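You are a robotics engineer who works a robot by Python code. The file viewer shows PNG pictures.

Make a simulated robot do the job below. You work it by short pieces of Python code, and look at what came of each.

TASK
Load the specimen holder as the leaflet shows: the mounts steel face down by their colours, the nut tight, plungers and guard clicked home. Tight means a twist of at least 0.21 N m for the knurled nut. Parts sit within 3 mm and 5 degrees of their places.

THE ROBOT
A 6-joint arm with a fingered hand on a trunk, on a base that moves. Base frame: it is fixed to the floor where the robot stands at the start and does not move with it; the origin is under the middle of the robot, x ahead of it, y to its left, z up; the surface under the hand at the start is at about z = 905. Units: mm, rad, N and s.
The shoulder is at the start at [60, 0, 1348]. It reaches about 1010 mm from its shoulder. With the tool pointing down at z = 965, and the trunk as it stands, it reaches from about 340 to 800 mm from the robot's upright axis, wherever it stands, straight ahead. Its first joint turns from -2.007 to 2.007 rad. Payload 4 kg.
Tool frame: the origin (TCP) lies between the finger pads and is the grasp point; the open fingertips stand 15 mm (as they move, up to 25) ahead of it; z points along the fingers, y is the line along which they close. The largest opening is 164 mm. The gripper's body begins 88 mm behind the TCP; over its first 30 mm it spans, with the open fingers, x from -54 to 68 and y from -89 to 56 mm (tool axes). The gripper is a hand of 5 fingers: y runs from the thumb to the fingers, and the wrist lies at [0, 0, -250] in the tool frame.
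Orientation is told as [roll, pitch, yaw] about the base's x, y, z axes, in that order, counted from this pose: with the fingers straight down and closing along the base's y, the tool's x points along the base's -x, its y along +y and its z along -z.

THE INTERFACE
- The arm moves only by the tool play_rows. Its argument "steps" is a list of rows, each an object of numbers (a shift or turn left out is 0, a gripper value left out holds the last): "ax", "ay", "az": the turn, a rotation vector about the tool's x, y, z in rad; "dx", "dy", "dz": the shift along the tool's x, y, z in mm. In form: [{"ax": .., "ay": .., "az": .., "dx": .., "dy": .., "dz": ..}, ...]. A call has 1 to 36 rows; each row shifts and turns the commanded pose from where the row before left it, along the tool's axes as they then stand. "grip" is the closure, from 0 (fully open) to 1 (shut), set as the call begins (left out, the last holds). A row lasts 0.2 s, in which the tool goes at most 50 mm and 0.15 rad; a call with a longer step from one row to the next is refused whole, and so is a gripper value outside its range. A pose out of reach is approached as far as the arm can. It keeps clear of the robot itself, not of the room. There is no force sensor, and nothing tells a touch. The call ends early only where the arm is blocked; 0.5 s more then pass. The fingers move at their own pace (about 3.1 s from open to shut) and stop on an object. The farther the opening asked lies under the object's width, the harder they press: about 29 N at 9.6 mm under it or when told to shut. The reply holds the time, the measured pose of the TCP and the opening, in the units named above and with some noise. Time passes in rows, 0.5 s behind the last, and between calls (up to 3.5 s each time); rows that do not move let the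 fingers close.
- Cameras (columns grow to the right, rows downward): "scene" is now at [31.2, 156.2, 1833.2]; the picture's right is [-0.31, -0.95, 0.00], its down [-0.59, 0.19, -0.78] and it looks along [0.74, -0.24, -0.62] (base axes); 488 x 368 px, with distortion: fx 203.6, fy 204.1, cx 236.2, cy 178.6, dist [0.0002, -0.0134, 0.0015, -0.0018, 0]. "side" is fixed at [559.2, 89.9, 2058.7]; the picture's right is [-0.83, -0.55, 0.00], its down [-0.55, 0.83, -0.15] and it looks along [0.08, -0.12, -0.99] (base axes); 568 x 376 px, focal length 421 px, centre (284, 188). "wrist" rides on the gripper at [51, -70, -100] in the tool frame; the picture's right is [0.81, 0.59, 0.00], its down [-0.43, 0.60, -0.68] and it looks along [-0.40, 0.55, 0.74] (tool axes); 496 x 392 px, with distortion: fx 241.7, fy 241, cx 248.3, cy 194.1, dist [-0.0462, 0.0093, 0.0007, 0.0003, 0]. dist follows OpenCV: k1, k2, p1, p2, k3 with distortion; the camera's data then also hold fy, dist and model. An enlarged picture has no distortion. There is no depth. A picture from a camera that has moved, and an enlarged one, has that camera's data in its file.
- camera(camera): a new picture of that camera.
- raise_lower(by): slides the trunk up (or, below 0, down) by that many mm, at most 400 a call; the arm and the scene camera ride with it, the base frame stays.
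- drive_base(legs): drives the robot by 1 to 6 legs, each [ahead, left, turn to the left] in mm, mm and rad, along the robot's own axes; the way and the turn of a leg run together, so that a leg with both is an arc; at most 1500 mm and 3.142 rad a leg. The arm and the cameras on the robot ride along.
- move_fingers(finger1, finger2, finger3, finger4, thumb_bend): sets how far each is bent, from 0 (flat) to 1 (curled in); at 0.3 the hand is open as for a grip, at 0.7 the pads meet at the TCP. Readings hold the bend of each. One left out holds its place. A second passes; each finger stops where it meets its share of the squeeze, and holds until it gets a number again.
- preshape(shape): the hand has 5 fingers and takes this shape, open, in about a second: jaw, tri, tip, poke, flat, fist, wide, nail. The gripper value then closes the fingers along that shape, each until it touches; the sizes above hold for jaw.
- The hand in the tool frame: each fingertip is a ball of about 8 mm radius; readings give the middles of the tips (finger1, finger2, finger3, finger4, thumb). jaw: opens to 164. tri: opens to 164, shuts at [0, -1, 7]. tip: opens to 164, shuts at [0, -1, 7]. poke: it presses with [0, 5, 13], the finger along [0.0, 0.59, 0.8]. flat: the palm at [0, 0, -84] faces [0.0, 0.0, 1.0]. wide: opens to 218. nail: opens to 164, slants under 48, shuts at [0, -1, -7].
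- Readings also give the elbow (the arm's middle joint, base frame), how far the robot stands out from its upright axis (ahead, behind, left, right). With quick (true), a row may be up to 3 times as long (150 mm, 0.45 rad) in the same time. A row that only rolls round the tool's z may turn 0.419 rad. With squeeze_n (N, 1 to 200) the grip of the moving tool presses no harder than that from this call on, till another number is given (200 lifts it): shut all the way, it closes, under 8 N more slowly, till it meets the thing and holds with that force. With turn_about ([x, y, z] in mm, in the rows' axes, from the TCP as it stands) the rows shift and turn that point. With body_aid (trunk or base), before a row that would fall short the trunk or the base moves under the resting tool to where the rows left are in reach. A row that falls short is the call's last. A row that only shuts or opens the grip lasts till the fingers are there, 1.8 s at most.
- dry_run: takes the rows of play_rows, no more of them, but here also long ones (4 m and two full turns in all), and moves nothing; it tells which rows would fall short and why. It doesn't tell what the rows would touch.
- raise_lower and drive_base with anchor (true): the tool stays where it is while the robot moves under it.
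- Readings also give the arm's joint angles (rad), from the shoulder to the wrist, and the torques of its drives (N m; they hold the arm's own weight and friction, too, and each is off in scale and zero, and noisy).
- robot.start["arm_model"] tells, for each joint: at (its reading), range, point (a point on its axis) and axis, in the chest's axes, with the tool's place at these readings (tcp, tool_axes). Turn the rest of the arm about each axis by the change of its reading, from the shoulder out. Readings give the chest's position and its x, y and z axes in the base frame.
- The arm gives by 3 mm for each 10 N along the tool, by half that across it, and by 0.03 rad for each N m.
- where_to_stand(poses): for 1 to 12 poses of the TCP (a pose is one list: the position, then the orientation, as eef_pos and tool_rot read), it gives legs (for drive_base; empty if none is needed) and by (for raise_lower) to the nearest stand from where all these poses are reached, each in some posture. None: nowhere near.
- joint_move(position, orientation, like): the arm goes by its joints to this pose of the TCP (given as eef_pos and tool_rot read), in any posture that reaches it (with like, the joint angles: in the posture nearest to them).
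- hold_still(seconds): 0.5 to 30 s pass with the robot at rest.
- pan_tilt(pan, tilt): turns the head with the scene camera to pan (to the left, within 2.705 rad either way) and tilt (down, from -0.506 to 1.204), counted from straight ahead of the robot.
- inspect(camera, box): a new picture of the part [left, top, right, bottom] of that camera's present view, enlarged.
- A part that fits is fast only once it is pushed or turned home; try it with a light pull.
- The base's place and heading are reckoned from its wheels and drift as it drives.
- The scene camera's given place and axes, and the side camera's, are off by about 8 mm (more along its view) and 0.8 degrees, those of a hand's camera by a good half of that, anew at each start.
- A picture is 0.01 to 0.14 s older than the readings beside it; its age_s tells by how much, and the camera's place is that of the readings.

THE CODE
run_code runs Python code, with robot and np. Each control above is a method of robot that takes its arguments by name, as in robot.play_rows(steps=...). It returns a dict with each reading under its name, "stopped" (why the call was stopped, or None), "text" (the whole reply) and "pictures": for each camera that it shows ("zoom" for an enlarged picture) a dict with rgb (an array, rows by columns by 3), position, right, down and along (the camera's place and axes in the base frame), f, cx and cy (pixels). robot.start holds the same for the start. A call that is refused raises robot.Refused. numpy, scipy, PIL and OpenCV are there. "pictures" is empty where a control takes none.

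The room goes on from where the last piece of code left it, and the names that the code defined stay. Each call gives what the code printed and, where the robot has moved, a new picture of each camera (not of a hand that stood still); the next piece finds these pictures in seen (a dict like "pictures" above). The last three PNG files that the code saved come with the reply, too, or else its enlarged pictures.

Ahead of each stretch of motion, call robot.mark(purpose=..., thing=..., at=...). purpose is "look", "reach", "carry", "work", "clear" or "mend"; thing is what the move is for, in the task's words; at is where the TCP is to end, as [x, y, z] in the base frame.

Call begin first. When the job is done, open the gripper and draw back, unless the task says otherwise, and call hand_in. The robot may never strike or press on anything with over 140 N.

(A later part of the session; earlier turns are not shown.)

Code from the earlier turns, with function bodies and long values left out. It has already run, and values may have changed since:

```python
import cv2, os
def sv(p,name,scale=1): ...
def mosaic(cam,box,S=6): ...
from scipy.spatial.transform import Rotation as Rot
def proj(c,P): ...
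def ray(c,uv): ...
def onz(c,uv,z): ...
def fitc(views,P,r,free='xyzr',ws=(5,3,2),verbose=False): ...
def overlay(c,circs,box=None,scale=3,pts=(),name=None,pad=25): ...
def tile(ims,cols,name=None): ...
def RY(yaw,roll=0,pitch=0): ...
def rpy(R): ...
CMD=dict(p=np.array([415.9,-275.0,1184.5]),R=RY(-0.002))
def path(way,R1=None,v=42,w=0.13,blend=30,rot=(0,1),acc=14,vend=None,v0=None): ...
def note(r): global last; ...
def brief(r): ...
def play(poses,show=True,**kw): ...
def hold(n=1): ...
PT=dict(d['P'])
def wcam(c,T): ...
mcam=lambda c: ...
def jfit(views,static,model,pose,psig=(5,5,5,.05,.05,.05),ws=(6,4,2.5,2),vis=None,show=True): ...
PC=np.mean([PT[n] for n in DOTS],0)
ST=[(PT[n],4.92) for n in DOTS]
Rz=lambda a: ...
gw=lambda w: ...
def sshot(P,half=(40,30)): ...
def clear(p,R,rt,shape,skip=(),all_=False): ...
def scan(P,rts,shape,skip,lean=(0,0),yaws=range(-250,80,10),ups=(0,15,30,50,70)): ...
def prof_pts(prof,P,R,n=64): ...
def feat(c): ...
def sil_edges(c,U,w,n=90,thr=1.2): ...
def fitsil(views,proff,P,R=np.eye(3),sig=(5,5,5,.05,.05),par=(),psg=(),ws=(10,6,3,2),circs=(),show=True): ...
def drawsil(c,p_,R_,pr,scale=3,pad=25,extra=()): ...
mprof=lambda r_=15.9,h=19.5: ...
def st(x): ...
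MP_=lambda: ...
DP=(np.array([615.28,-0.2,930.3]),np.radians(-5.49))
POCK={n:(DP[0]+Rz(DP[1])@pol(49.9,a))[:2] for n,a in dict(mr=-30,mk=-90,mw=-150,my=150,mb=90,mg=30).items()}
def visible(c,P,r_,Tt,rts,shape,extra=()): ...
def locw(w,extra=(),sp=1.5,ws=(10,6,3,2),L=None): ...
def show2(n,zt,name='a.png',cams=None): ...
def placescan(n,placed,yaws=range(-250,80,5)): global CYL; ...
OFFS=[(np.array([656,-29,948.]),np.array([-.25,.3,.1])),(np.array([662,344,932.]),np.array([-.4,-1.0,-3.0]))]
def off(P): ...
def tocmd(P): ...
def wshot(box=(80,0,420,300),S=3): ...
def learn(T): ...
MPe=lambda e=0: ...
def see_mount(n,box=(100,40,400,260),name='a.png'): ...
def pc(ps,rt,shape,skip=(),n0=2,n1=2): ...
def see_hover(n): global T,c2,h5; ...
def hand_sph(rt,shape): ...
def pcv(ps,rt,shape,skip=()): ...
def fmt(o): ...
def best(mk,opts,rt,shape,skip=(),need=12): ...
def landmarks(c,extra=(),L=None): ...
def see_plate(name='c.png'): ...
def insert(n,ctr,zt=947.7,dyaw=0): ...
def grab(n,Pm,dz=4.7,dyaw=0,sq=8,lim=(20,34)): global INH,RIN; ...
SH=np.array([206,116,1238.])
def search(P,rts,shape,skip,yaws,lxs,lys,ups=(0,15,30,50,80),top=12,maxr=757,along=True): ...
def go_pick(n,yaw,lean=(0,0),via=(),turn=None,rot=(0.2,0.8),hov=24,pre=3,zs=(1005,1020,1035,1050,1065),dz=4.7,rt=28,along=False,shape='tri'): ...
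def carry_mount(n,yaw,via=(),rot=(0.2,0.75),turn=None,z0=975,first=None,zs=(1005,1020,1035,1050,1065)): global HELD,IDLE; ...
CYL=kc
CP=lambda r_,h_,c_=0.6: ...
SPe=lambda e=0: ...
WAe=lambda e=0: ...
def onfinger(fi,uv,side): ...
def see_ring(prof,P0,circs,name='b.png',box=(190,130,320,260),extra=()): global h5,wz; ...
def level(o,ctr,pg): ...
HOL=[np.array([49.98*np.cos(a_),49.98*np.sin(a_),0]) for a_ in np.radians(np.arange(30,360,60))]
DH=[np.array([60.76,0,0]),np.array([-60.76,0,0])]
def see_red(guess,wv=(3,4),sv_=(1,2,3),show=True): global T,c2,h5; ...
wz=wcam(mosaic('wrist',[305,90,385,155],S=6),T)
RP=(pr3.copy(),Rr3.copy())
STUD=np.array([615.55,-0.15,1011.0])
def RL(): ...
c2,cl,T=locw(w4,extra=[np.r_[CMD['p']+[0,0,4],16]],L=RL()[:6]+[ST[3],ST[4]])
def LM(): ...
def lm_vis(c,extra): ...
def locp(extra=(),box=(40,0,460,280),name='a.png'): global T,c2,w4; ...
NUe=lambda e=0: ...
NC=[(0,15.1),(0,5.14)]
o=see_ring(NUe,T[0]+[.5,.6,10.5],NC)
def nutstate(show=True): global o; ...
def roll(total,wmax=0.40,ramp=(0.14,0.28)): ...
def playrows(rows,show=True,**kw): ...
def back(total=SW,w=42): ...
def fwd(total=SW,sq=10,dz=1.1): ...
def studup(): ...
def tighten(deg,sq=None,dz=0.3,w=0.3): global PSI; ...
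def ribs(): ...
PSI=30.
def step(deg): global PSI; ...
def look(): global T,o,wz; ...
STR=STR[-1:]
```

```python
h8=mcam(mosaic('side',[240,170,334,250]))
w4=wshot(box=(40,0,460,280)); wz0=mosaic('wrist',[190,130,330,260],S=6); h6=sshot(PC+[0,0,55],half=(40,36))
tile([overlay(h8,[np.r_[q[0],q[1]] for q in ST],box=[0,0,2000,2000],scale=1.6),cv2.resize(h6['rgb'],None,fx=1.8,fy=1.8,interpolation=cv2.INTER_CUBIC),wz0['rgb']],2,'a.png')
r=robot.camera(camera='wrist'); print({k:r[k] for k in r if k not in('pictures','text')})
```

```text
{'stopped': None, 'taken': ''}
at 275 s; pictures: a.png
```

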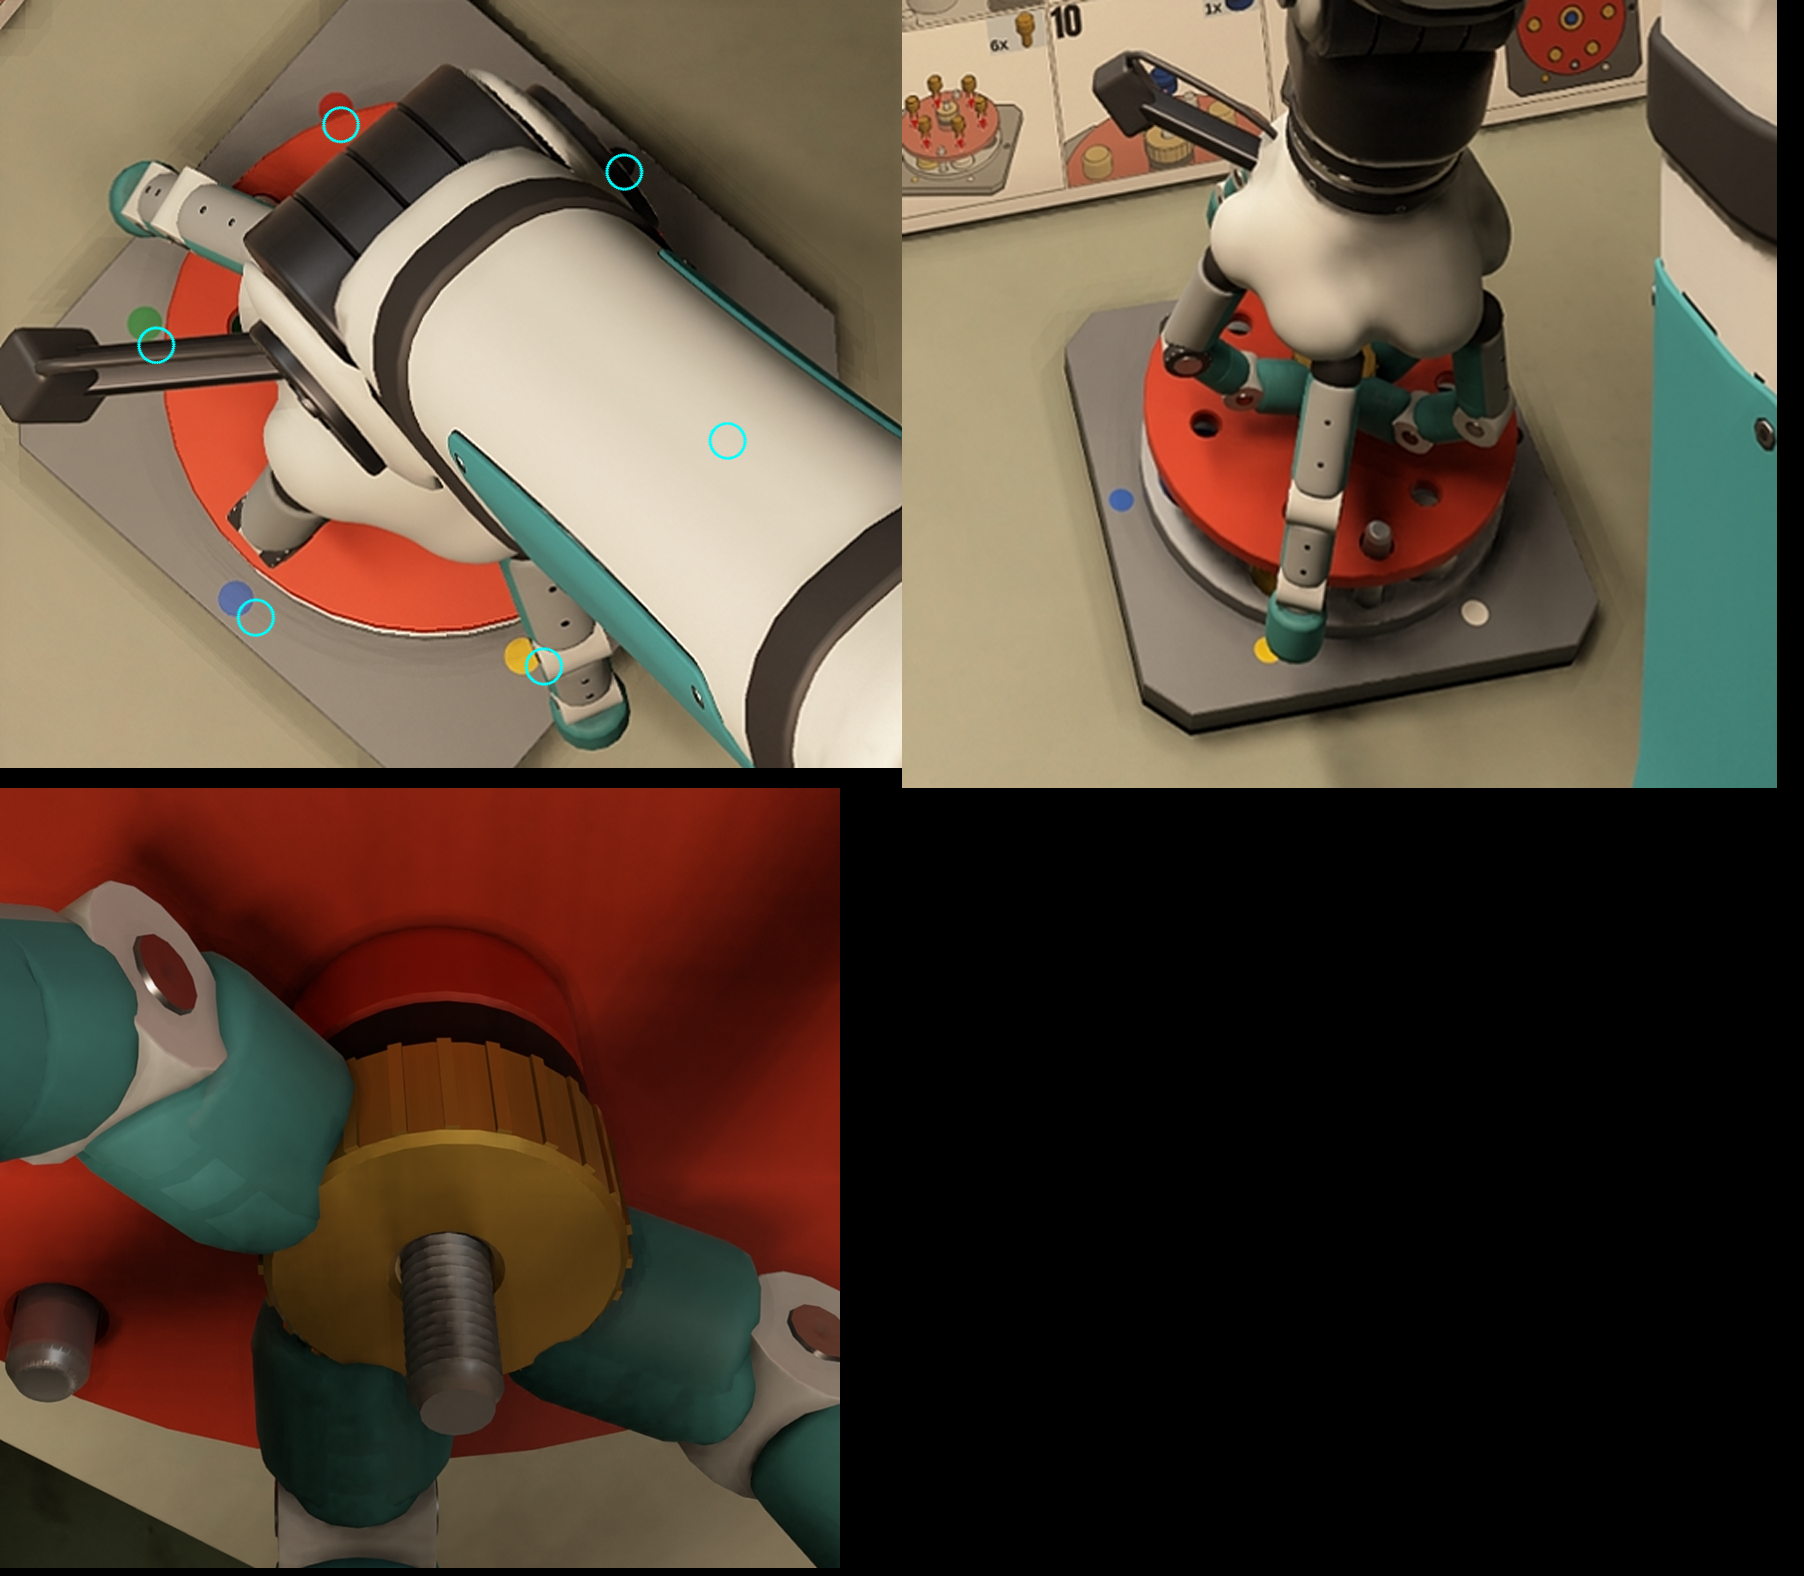

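```python
BM=[(np.array(q[0])-np.r_[PC[:2],920.57],q[1]) for q in ST]
cs,pb,Rb,cl=jfit([(h8,1e-3,1e-5)],[],[BM[i] for i in (0,3,4,5)],(np.r_[PC[:2]+[5,0],920.57],Rz(-0.035)),psig=(5,5,.01,1e-4,1e-4,.05),ws=(8,5,3,2))
T=(CMD['p']+[0.8,0,-2.5],CMD['R']); wz=wcam(wz0,T)
P0=onz(wz,np.array([447.,478.]),996.6); print(P0)
o=fitsil([wz],NUe,P0,sig=(2,2,1,.006,.006),par=(0,),psg=(.03,),ws=(14,9,5,3,2),circs=NC)
x=fitc([wz],onz(wz,np.array([459.,622.]),1011.7),2.97,free='xyr',ws=(8,4,2))
ra=ray(wz,proj(wz,x[:3])); P0=wz['position']; t=((o[0]-P0)[:2]@ra[:2])/(ra[:2]@ra[:2]); print(' stud out of nut',round((P0+t*ra)[2]-o[0][2],2),'r',x[3].round(2))
STR=STR[:-1]; ribs()
```

```text
view 0 adj [-0.  0.  0. -0. -0. -0.] {0: (18, 0.1), 1: (23, 0.1), 2: (24, 0.1), 3: (22, 0.1)}
 pose [620.74  -1.1  920.57] rpy deg [ 0.    0.   -1.73]
[623.84  -2.43 996.6 ]
 fit [623.87  -2.15 997.62] tilt deg [ 0.4  -0.64] par [0.] n 125 in 98
 stud out of nut 15.1 r 3.0
at 275 s; pictures: c.png
```

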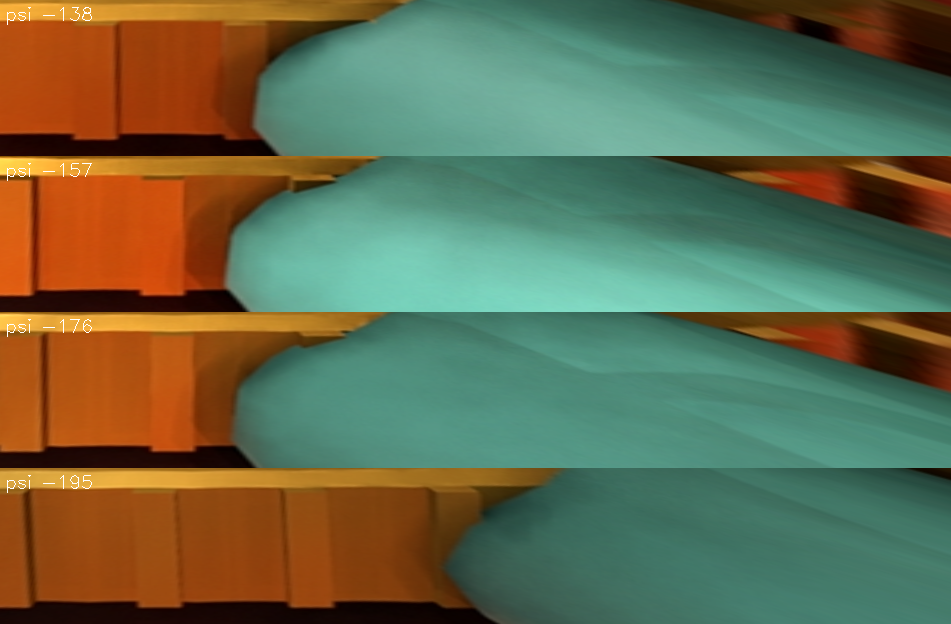

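```python
def rebase(pb,dyaw):
    """the holder slid on the table: move the map with it"""
    global ST,STUD,RP,PC,DP,POCK,BASE
    Q=Rz(dyaw); c0=np.r_[PC[:2],0]; c1=np.r_[pb[:2],0]; mv=lambda P: c1+Q@(np.asarray(P,float)-c0)
    ST=[(mv(q[0]),q[1]) for q in ST]; STUD=mv(STUD); RP=(mv(RP[0]),Q@RP[1]); DP=(mv(DP[0]),DP[1]+dyaw)
    POCK={n:mv(np.r_[p,0])[:2] for n,p in POCK.items()}; PC=np.r_[pb[:2],PC[2]]
PC0=PC.copy(); rebase(pb,rpy(RY(0)@np.eye(3))[2]*0+Rot.from_matrix(Rb).as_euler('xyz')[2]); print(STUD,PC)
robot.mark(purpose='work',thing='knurled nut',at=[float(STUD[0]),float(STUD[1]),998.])
c_=np.r_[STUD[:2]-[0.8,0.3],CMD['p'][2]]
ps=[(c_,Rz(0.10)@CMD['R'])]+[(c_,Rz(0.10)@CMD['R'])]+[(c_+[0,0,z],Rz(0.10+a_)@CMD['R']) for z,a_ in ((5,.1),(12,.22),(17,.3))]
r=play(ps,grip=gw(46)); PSI+=np.degrees(0.4); assert r['stopped'] is None
r=robot.preshape(shape='tri'); note(r); brief(r)
locp(); learn(T)
o=see_ring(NUe,np.r_[STUD[:2],996.7],NC); studup()
```

```text
[ 620.7    -1.09 1011.  ] [620.74  -1.1  920.57]
t 276.3 stopped None pos [622.3, 0.6, 999.6] cmd [ 619.9   -1.4 1001.8] rot [0.005, 0.0, -2.992] cmdrot [0.0, 0.0, -3.003] w 47.2 q [0.272, 0.361, 0.0, 2.154, -0.009, 0.623, 1.157] tq [-0.43, -16.1, 0.86, -6.08, -0.13, 0.02, 0.08]
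t 277.2 stopped None pos [622.2, 0.5, 999.5] cmd [ 619.9   -1.4 1001.8] rot [0.005, 0.0, -2.994] cmdrot [0.0, 0.0, -3.003] w 155.4 q [0.274, 0.361, 0.0, 2.154, -0.009, 0.623, 1.159] tq [-0.8, -16.73, 0.75, -5.77, -0.09, -0.06, 0.11]
 located: shift [-3.93  0.54  0.64] turn [0.6  0.56 0.71] {0: (19, 0.6), 1: (28, 0.7), 2: (28, 0.5), 3: (35, 0.4), 4: (23, 0.9), 5: (27, 1.3), 6: (11, 1.4), 7: (13, 1.7)}
 tool [ 616.51   -0.48 1002.21] cmd [ 619.9    -1.39 1001.76] [-0.67 -0.47  0.71]
 fit [621.99  -0.31 998.78] tilt deg [ 0.07 -0.29] par [0.01] n 139 in 117
 fit [622.01  -0.26 998.85] tilt deg [ 0.04 -0.33] par [0.] n 210 in 173
 stud out of nut 12.75 r 3.94
at 277 s; pictures: scene, wrist, side, a.png, b.png
```

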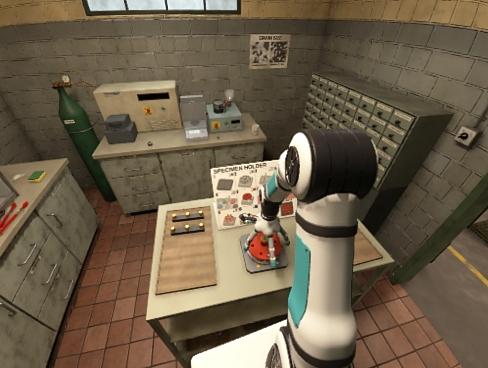

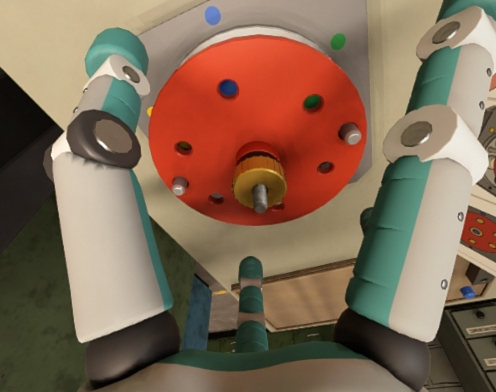

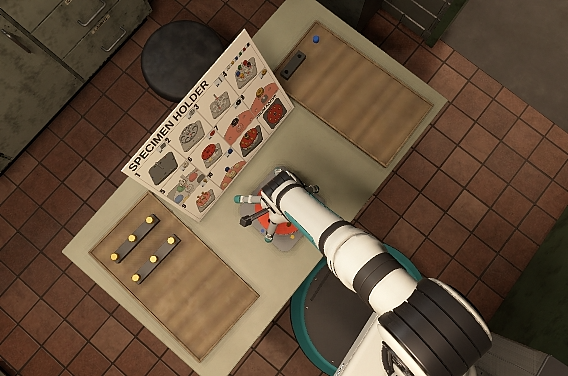

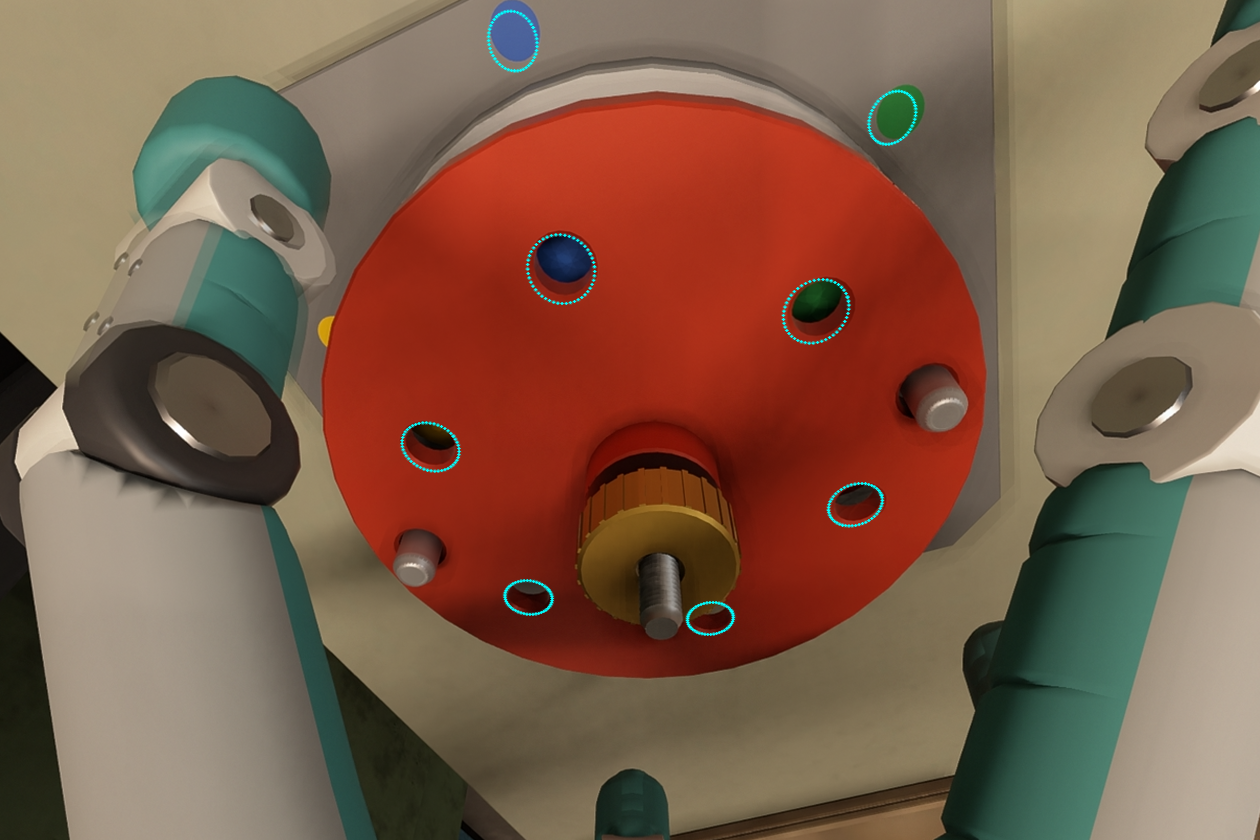

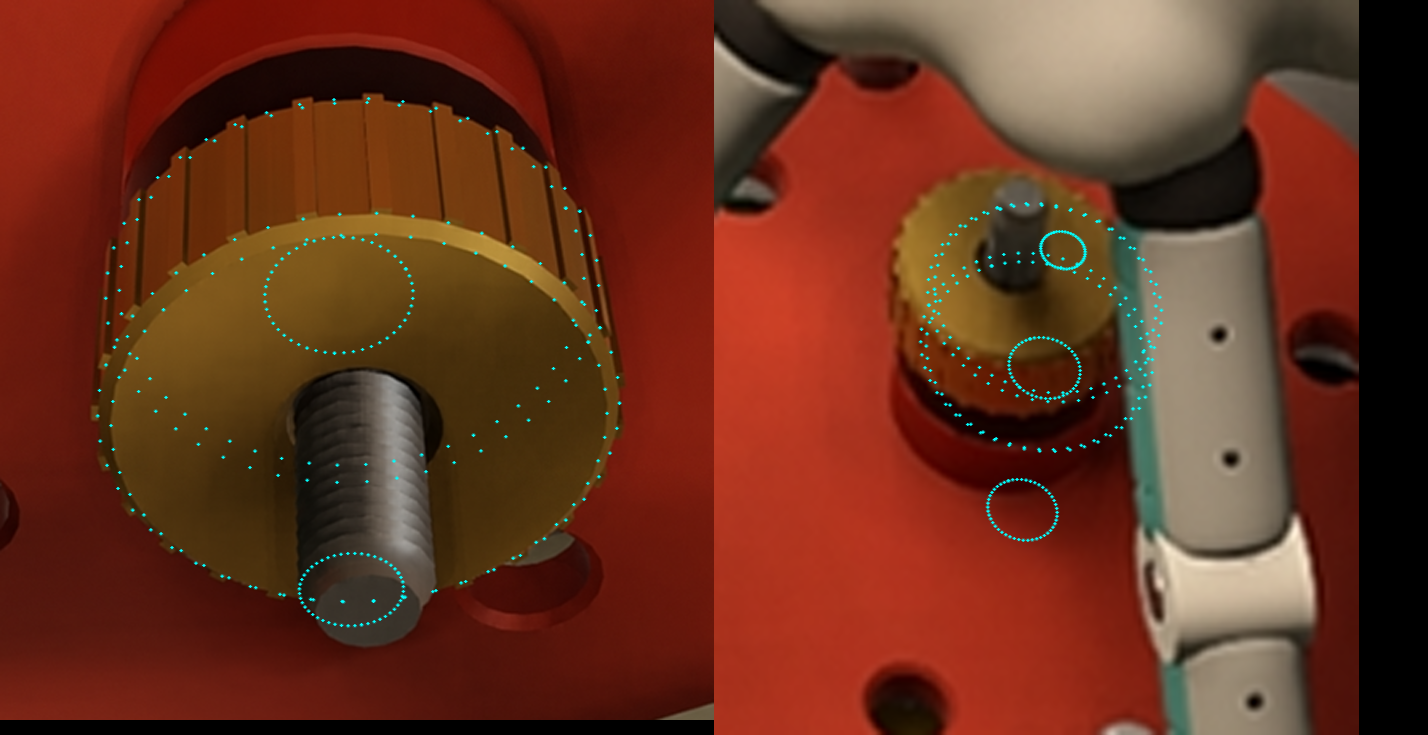

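```python
OFFS.pop()
def findbase(idx=range(6),guess=(0,0),name='c.png'):
    global h8
    h8=mcam(mosaic('side',[236,166,334,250]))
    BM=[(np.array(q[0])-np.r_[PC[:2],920.57],q[1]) for q in ST]
    cs,pb,Rb,cl=jfit([(h8,1e-3,1e-5)],[],[BM[i] for i in idx],(np.r_[PC[:2]+guess,920.57],np.eye(3)),psig=(5,5,.01,1e-4,1e-4,.05),ws=(8,5,3,2))
    overlay(h8,cl,box=[0,0,2000,2000],scale=2,name=name); return pb,Rot.from_matrix(Rb).as_euler('xyz')[2]
pb,dy=findbase((0,4,5),guess=(5,1))
```

```text
view 0 adj [-0.  0. -0.  0.  0. -0.] {0: (9, 0.1), 1: (24, 0.0), 2: (6, 0.4)}
 pose [627.31  -1.71 920.57] rpy deg [-0.   -0.   -0.18]
at 277 s; pictures: c.png
```

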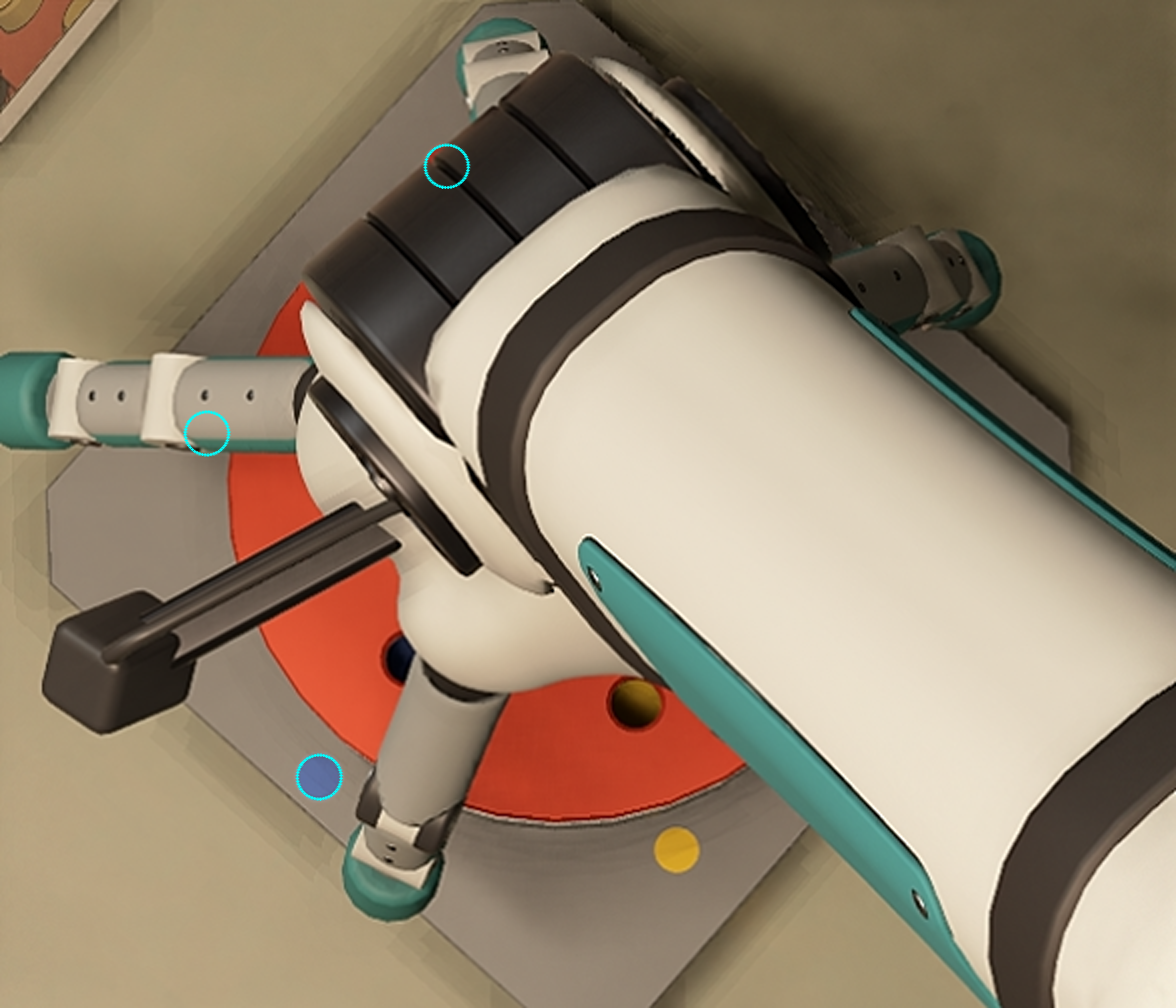

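```python
pb,dy=findbase((3,4),guess=(6.5,-.6)); rebase(pb,dy)
locp(); print(STUD)
o=see_ring(NUe,np.r_[STUD[:2],996.7],NC); studup(); STR=[]; ribs()
```

```text
view 0 adj [-0.  0. -0.  0.  0.  0.] {0: (24, 0.2), 1: (24, 0.0)}
 pose [627.33  -1.71 920.57] rpy deg [ 0.    0.   -0.17]
 located: shift [ 2.02 -0.27 -1.81] turn [-4.93  4.02  2.12] {0: (25, 0.6), 1: (28, 0.5), 2: (32, 1.0), 3: (35, 0.3), 4: (26, 0.4), 5: (30, 0.5), 6: (31, 0.7), 7: (36, 0.3)}
 tool [ 622.23   -1.91 1000.39] cmd [ 619.9    -1.39 1001.76] [ 4.32 -4.66  2.11]
[ 627.29   -1.7  1011.  ]
 fit [627.71  -1.72 996.98] tilt deg [0.2  0.07] par [0.] n 142 in 112
 fit [627.72  -1.7  997.  ] tilt deg [0.18 0.01] par [0.] n 283 in 241
 stud out of nut 15.05 r 2.99
at 277 s; pictures: a.png, b.png, c.png
```

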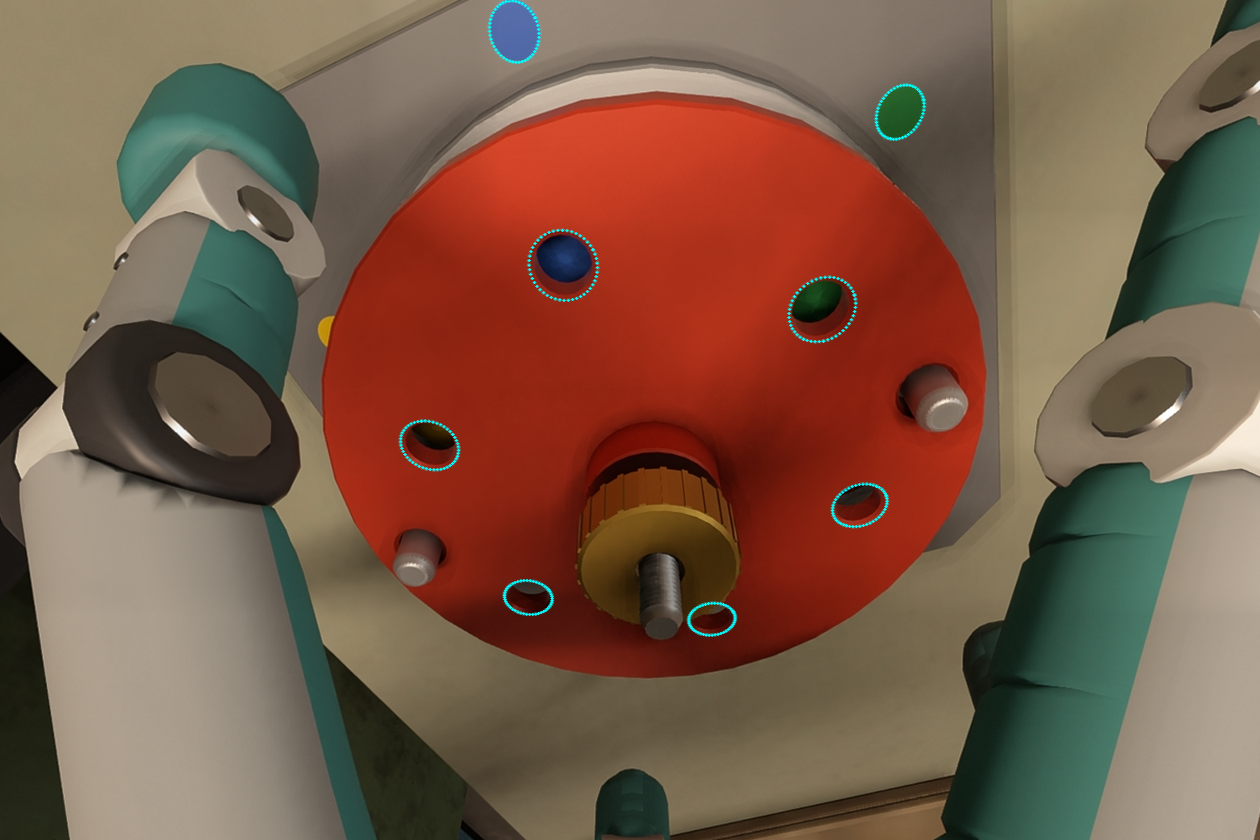

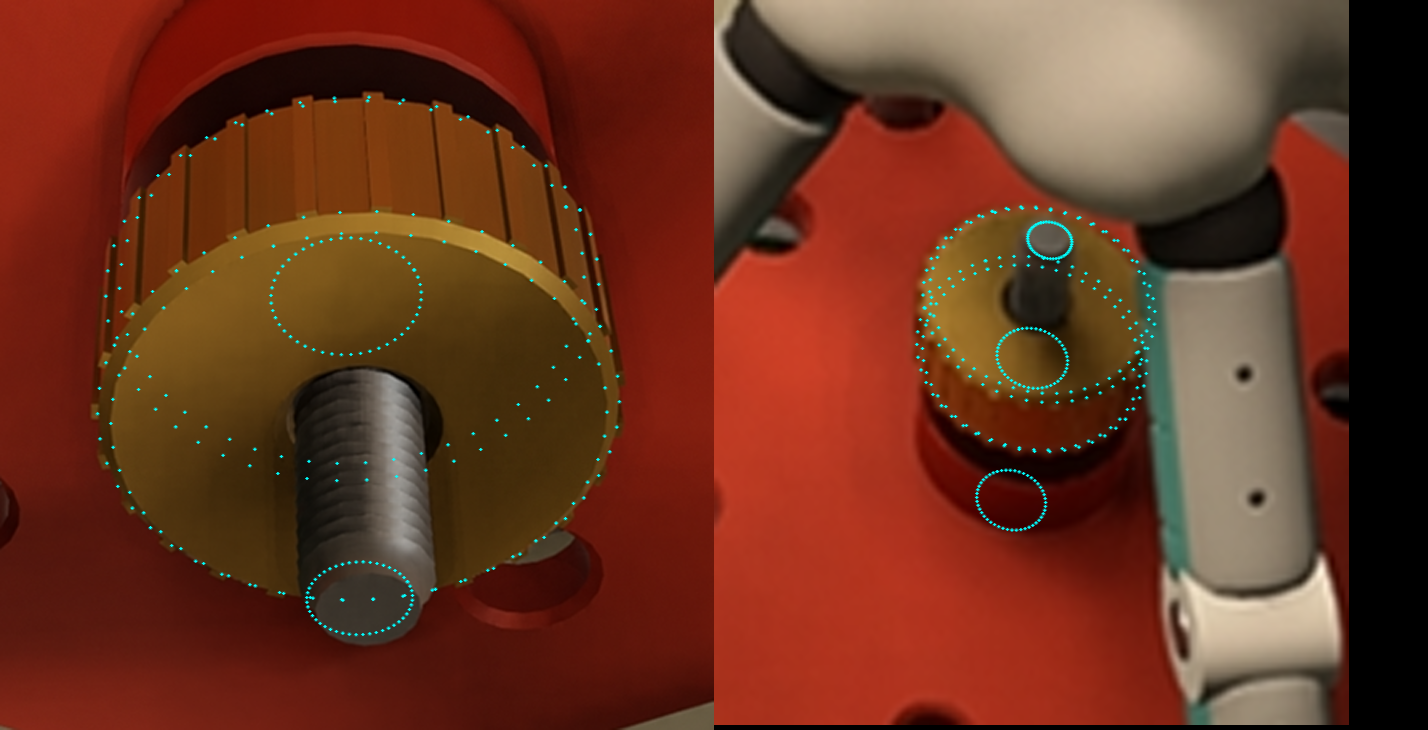

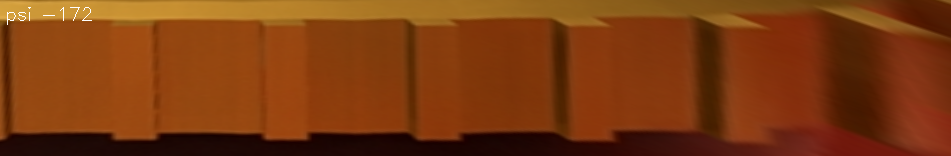

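```python
c_=CMD['p']+np.r_[(o[0]-T[0])[:2],998.2-T[0][2]]; print(c_)
ps=path([c_],v=1.2,acc=1)
r=play(ps+hold(0)+[ps[-1]]*(13-len(ps)),grip=1.0,squeeze_n=20); print(r['fingertips']); assert r['stopped'] is None
if r['grip_width']>31: r=play(hold(2)); print(r['fingertips'])
def look():
    global wz,o,T
    T=(CMD['p']+[1.5,0,-1.5],CMD['R']); wz=wcam(mosaic('wrist',[190,130,320,260],S=6),T)
    o=fitsil([wz],NUe,np.r_[STUD[:2],996.9],sig=(2,2,1,.004,.004),par=(0,),psg=(.03,),ws=(14,9,5,3,2),circs=NC,show=False); print('  nut-tool',o[0]-T[0]); studup(); ribs()
look()
for k in range(2):
    r=step(3); look()
    if r['joint torques'][6]>0.40: break
sv(drawsil(wz,*o,scale=1.6,pad=100),'a.png')
```

```text
[625.39  -1.18 999.56]
t 280.4 stopped None pos [627.7, 0.7, 998.0] cmd [625.4  -1.2 999.6] rot [0.005, 0.0, -2.994] cmdrot [0.0, 0.0, -3.003] w 86.0 q [0.269, 0.374, 0.0, 2.14, -0.007, 0.625, 1.162] tq [-0.69, -16.9, 0.83, -5.81, -0.07, -0.06, 0.1]
[[111.4, -36.5, -9.0], [29.4, 39.5, 7.4], [-27.7, 38.5, 6.9], [-111.1, -36.7, -8.8], [0.1, -54.1, 6.7]]
t 281.3 stopped None pos [627.7, 0.7, 998.0] cmd [625.4  -1.2 999.6] rot [0.005, 0.0, -2.994] cmdrot [0.0, 0.0, -3.003] w 58.1 q [0.269, 0.374, 0.0, 2.14, -0.007, 0.625, 1.162] tq [-0.82, -16.89, 0.75, -5.8, -0.09, -0.06, 0.1]
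[[111.4, -36.5, -9.0], [22.1, 28.4, 7.5], [-20.4, 28.1, 6.7], [-111.1, -36.7, -8.8], [0.2, -40.5, 6.9]]
  nut-tool [ 0.6  -0.15 -1.87]
 stud out of nut 15.08 r 2.94
psi -175.08168819476708 t 283.0 tq [-1.67, -17.65, 0.8, -5.89, 0.15, -0.13, 0.24] rot [0.007, -0.001, -3.051] [[13.0, 14.9, 7.0], [-10.9, 15.7, 7.5]] [0.0, -20.9, 5.8]
  nut-tool [ 0.14  0.67 -1.21]
 stud out of nut 15.14 r 2.97
psi -178.08168819476708 t 283.6 tq [-1.78, -17.49, 0.75, -6.14, 0.29, -0.19, 0.34] rot [0.006, -0.002, -3.098] [[13.0, 14.9, 7.0], [-10.8, 16.8, 7.1]] [0.0, -20.9, 5.8]
  nut-tool [ 0.49  0.65 -1.1 ]
 stud out of nut 15.11 r 2.97
at 284 s; pictures: scene, wrist, side, c.png, a.png
```

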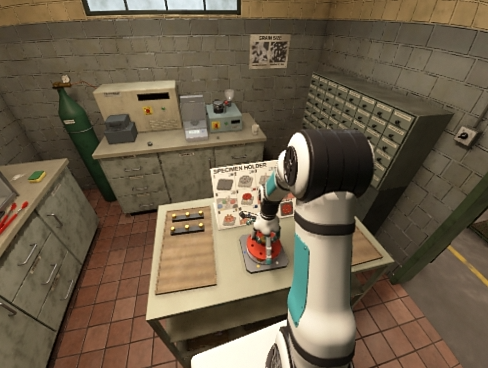

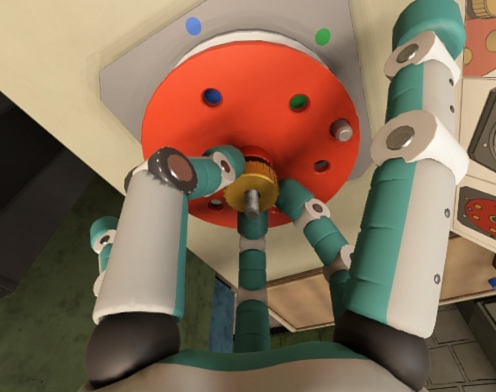

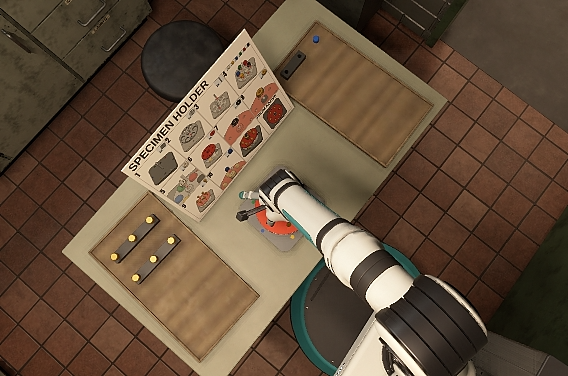

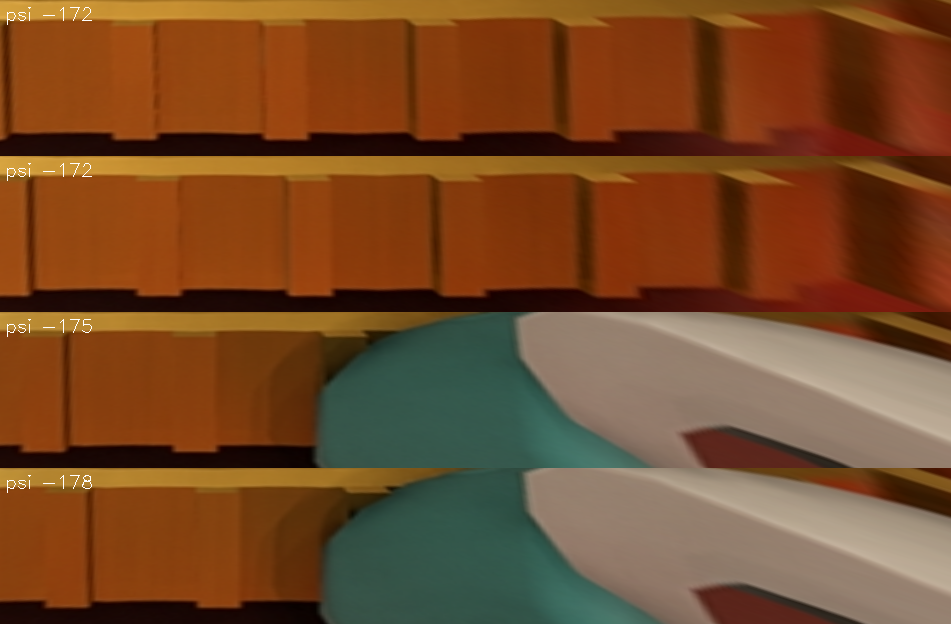

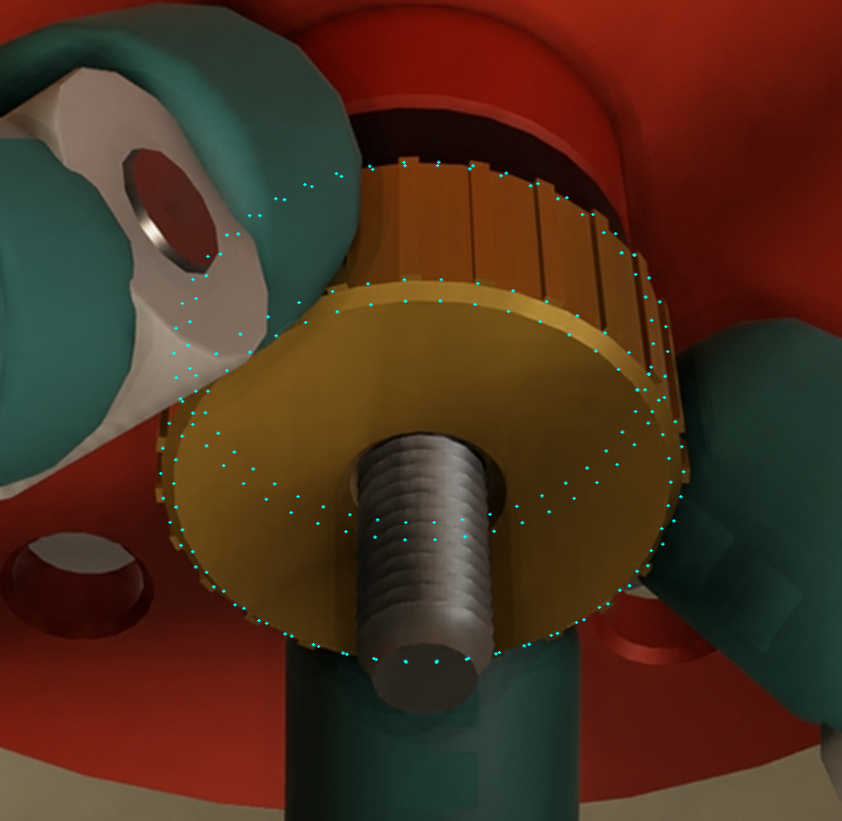

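```python
STR=STR[-1:]
for k in range(2):
    r=step(3); look()
    if r['joint torques'][6]>0.44: break
```

```text
psi -181.08168819476708 t 284.2 tq [-1.8, -17.01, 0.7, -6.93, 0.31, -0.45, 0.43] rot [0.008, -0.002, 3.135] [[13.7, 15.1, 6.6], [-10.8, 16.8, 7.1]] [0.0, -20.9, 5.8]
  nut-tool [ 0.64  0.57 -1.26]
 stud out of nut 15.1 r 2.96
psi -184.08168819476708 t 284.8 tq [-1.58, -16.87, 0.79, -6.76, 0.35, -0.37, 0.54] rot [0.006, -0.003, 3.089] [[13.7, 15.1, 6.6], [-9.7, 17.1, 6.7]] [0.0, -20.9, 5.8]
  nut-tool [ 0.72  0.56 -1.31]
 stud out of nut 15.09 r 2.96
at 285 s; pictures: scene, wrist, side, c.png
```

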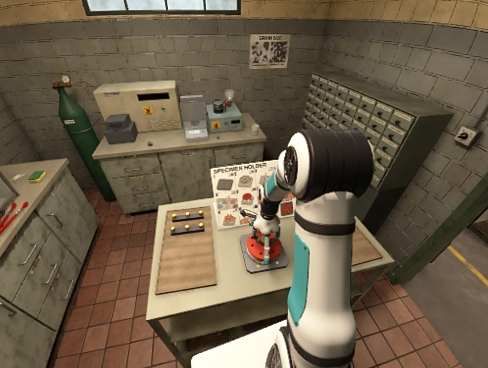

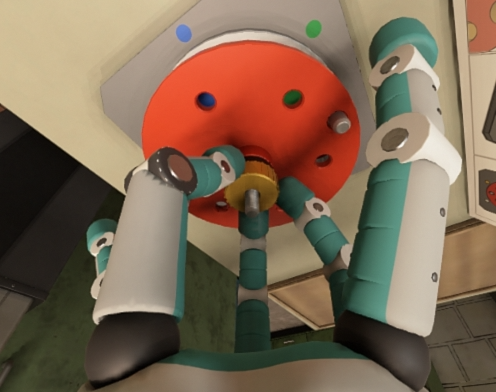

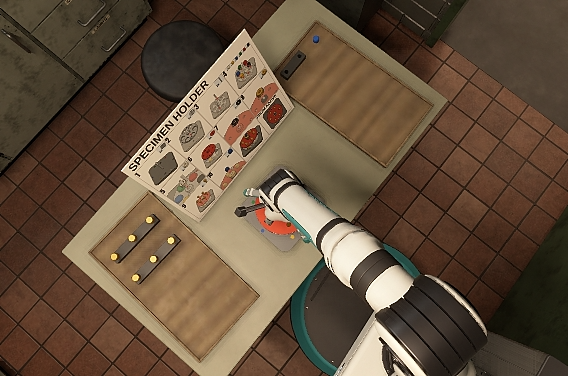

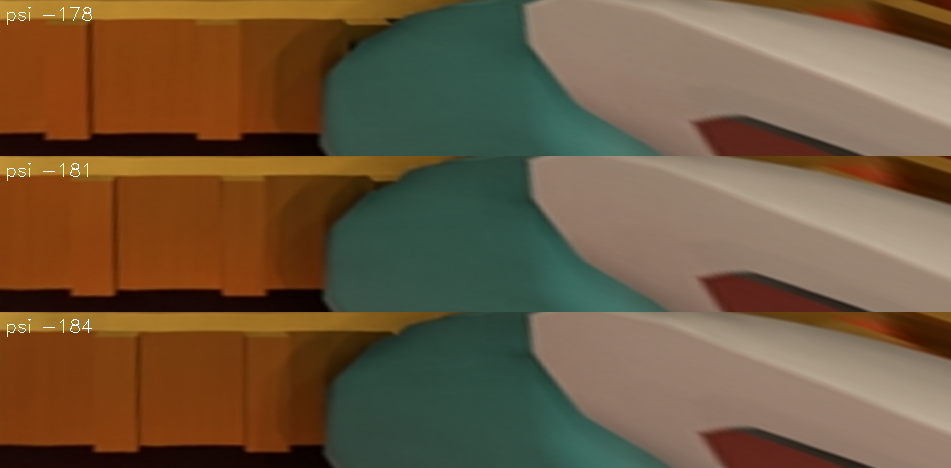

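```python
def remodel(placed=()):
    global HW
    for k in list(CYL):
        if k[0]!='p' or k in('plate',): CYL.pop(k)
    HW=[RP[0]+RP[1]@q for q in HOL]
    CYL['stud']=(*STUD[:2],4,1011.7); CYL['nut']=(*STUD[:2],16.3,996.9); CYL['red']=(*STUD[:2],72.7,963.9)
    for n,q in zip(('df','dn'),DH): CYL[n]=(*(RP[0]+RP[1]@q)[:2],4.9,972.8)
    for i in placed: CYL['h%d'%i]=(*HW[i][:2],9,978.5)
remodel(); print([(i,h_.round(1),round(np.degrees(np.arctan2(*(h_-STUD)[1::-1])))) for i,h_ in enumerate(HW)])
IDLE=[118,104,92]
for i in range(6):
    remodel([j for j in range(6) if j!=i]); out=[]
    for y in range(-276,66,3):
        R=RY(np.radians(y)); v,k=min(clear(np.r_[HW[i][:2],981.0+u],R,rt,'tri',('red',)) for rt in (15,22) for u in (0,12,25,40))
        if v>1: out.append('%d:%.0f%s'%(y,v,k if v<4 else ''))
    print(i,' '.join(out))
remodel()
for p_ in ('p1','p2','p3','p4','p5','p6'):
    print(p_,round(np.linalg.norm(PT[p_]+[0,0,253]-SH))); scan(PT[p_]-[0,0,4],(15,22),'tri',(p_,),yaws=range(-250,90,10),ups=(0,12,25,45))
IDLE=[118]
```

```text
[(0, array([673.3,  17.5, 964.1]), 23), (1, array([633.6,  47.8, 964.1]), 83), (2, array([587.4,  28.6, 964.3]), 143), (3, array([581. , -20.9, 964.4]), -157), (4, array([620.7, -51.3, 964.4]), -98), (5, array([666.8, -32.1, 964.3]), -38)]
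0 -249:1nut -246:2nut
1 -189:1nut -186:2nut
2 -129:1nut -126:2nut
3 -69:2nut -66:2nut
4 -9:2nut -6:2nut
5 51:2nut 54:1nut
p1 703
  -250:-8leaf -240:7 -230:7 -220:1p5 -210:-10p5 -200:-1p5 -190:7 -180:-0p4 -170:-6p4 -160:1p4 -150:7 -140:7 -130:3leaf -120:-10leaf -110:-10leaf -100:-11leaf -90:-12leaf -80:-10leaf -70:-10leaf -60:-10leaf -50:-10leaf -40:-10leaf -30:-5p4 -20:-3p4 -10:7 0:7 10:-0leaf 20:-15leaf 30:-20leaf 40:-20leaf 50:-20leaf 60:-20leaf 70:-14leaf 80:-10leaf
p2 725
  -250:7 -240:7 -230:7 -220:0p6 -210:-11p6 -200:-0p6 -190:7 -180:-0p5 -170:-6p5 -160:1p5 -150:7 -140:-2p4 -130:-11p4 -120:2p4 -110:7 -100:7 -90:7 -80:7 -70:-8p6 -60:-6p6 -50:7 -40:4p5 -30:-5p5 -20:-3p5 -10:7 0:4p4 10:-10p4 20:-4p4 30:7 40:7 50:7 60:7 70:7 80:7
p3 752
  -250:7 -240:7 -230:7 -220:7 -210:7 -200:7 -190:7 -180:-0p6 -170:-6p6 -160:1p6 -150:7 -140:-3p5 -130:-10p5 -120:3p5 -110:7 -100:7 -90:7 -80:2p1 -70:7 -60:7 -50:7 -40:4p6 -30:-5p6 -20:-3p6 -10:7 0:4p5 10:-10p5 20:-4p5 30:7 40:7 50:7 60:3p1 70:4p1 80:7
p4 627
  -250:-7leaf -240:7 -230:7 -220:4p1 -210:-5p1 -200:-3p1 -190:7 -180:4p2 -170:-10p2 -160:-4p2 -150:7 -140:7 -130:7 -120:3p6 -110:4p6 -100:7 -90:7 -80:-5leaf -70:-10leaf -60:-10leaf -50:-10leaf -40:-10leaf -30:-1leaf -20:7 -10:7 0:-0p1 10:-6p1 20:1p1 30:7 40:-2p2 50:-11p2 60:-6leaf 70:-18leaf 80:-10leaf
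p5 652
  -250:-8p1 -240:-6p1 -230:7 -220:4p2 -210:-5p2 -200:-3p2 -190:7 -180:4p3 -170:-10p3 -160:-4p3 -150:7 -140:7 -130:7 -120:7 -110:7 -100:7 -90:7 -80:7 -70:7 -60:7 -50:7 -40:1p1 -30:-10p1 -20:-1p1 -10:7 0:-0p2 10:-6p2 20:1p2 30:7 40:-3p3 50:-10p3 60:3p3 70:7 80:7
p6 681
  -250:-8p2 -240:-6p2 -230:7 -220:4p3 -210:-5p3 -200:-3p3 -190:7 -180:7 -170:7 -160:7 -150:7 -140:7 -130:7 -120:7 -110:7 -100:7 -90:7 -80:2p4 -70:7 -60:7 -50:7 -40:0p2 -30:-11p2 -20:-0p2 -10:7 0:-0p3 10:-6p3 20:1p3 30:7 40:7 50:7 60:3p4 70:4p4 80:7
at 285 s; pictures: none, as the robot has not moved
```

```python
CYL['red']=(*STUD[:2],72.7,963.9)
ps,tg=go_pick('p4',-233+360,hov=22,pre=2,dz=4,zs=(1035,1050),rt=28,via=[(720,150)])
robot.mark(purpose='reach',thing='plunger',at=[float(tg[0]),float(tg[1]),952.])
r=play(ps,grip=gw(40)); print(r['fingertips'])
pb,dy=findbase()
w=wshot(box=(180,110,330,240),S=6)
PLe=lambda e=0,H=15.0:[(0,7.7+e),(-1.25,8.9+e),(-H,8.9+e)]
q=fitsil([w],PLe,PT['p4'],sig=(2,2,.3,.02,.02),par=(0,15),psg=(.3,1.5),ws=(12,8,5,3,2),circs=[(0,7.7)]); print(q[0]-PT['p4'])
sv(drawsil(w,*q,scale=3,pad=80),'a.png')
```

```text
option (1035, 36) rows 15 clear 2nut 2nut 2nut 6nut 4stud 14 42 29 16 2leaf -10leaf -10leaf 9leaf 20 21
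every row is in reach
fingertips at the last pose, as now bent (base frame): [[899.0, 184.0, 968.0], [818.0, 217.0, 966.0], [802.0, 235.0, 9
t 289.1 stopped None pos [823.9, 239.2, 972.2] cmd [820.6 234.2 974.5] rot [0.006, -0.004, 2.221] cmdrot [0.0, 0.0, 2.217] w 41.4 q [-0.192, 0.833, 0.0, 1.417, 0.0, 0.895, 2.686] tq [-0.04, -25.96, 0.76, -6.95, -0.1, -0.16, 0.12]
[[109.0, -35.9, -8.2], [16.7, 23.0, 6.2], [-16.4, 23.4, 5.7], [-108.6, -34.5, -7.0], [-0.3, -28.3, 5.5]]
 view 0 adj [ 0.  0. -0.  0. -0.  0.] {0: (18, 0.1), 1: (19, 0.2), 2: (24, 0.2), 3: (24, 0.1), 4: (24, 0.0), 5: (23, 0.0)}
 pose [627.31  -1.72 920.57] rpy deg [-0.    0.   -0.01]
 fit [820.55 234.05 949.63] tilt deg [0.29 0.14] par [ 0.56 14.2 ] n 65 in 58
[-0.53 -0.44  0.07]
at 289 s; pictures: scene, wrist, side, c.png, a.png
```

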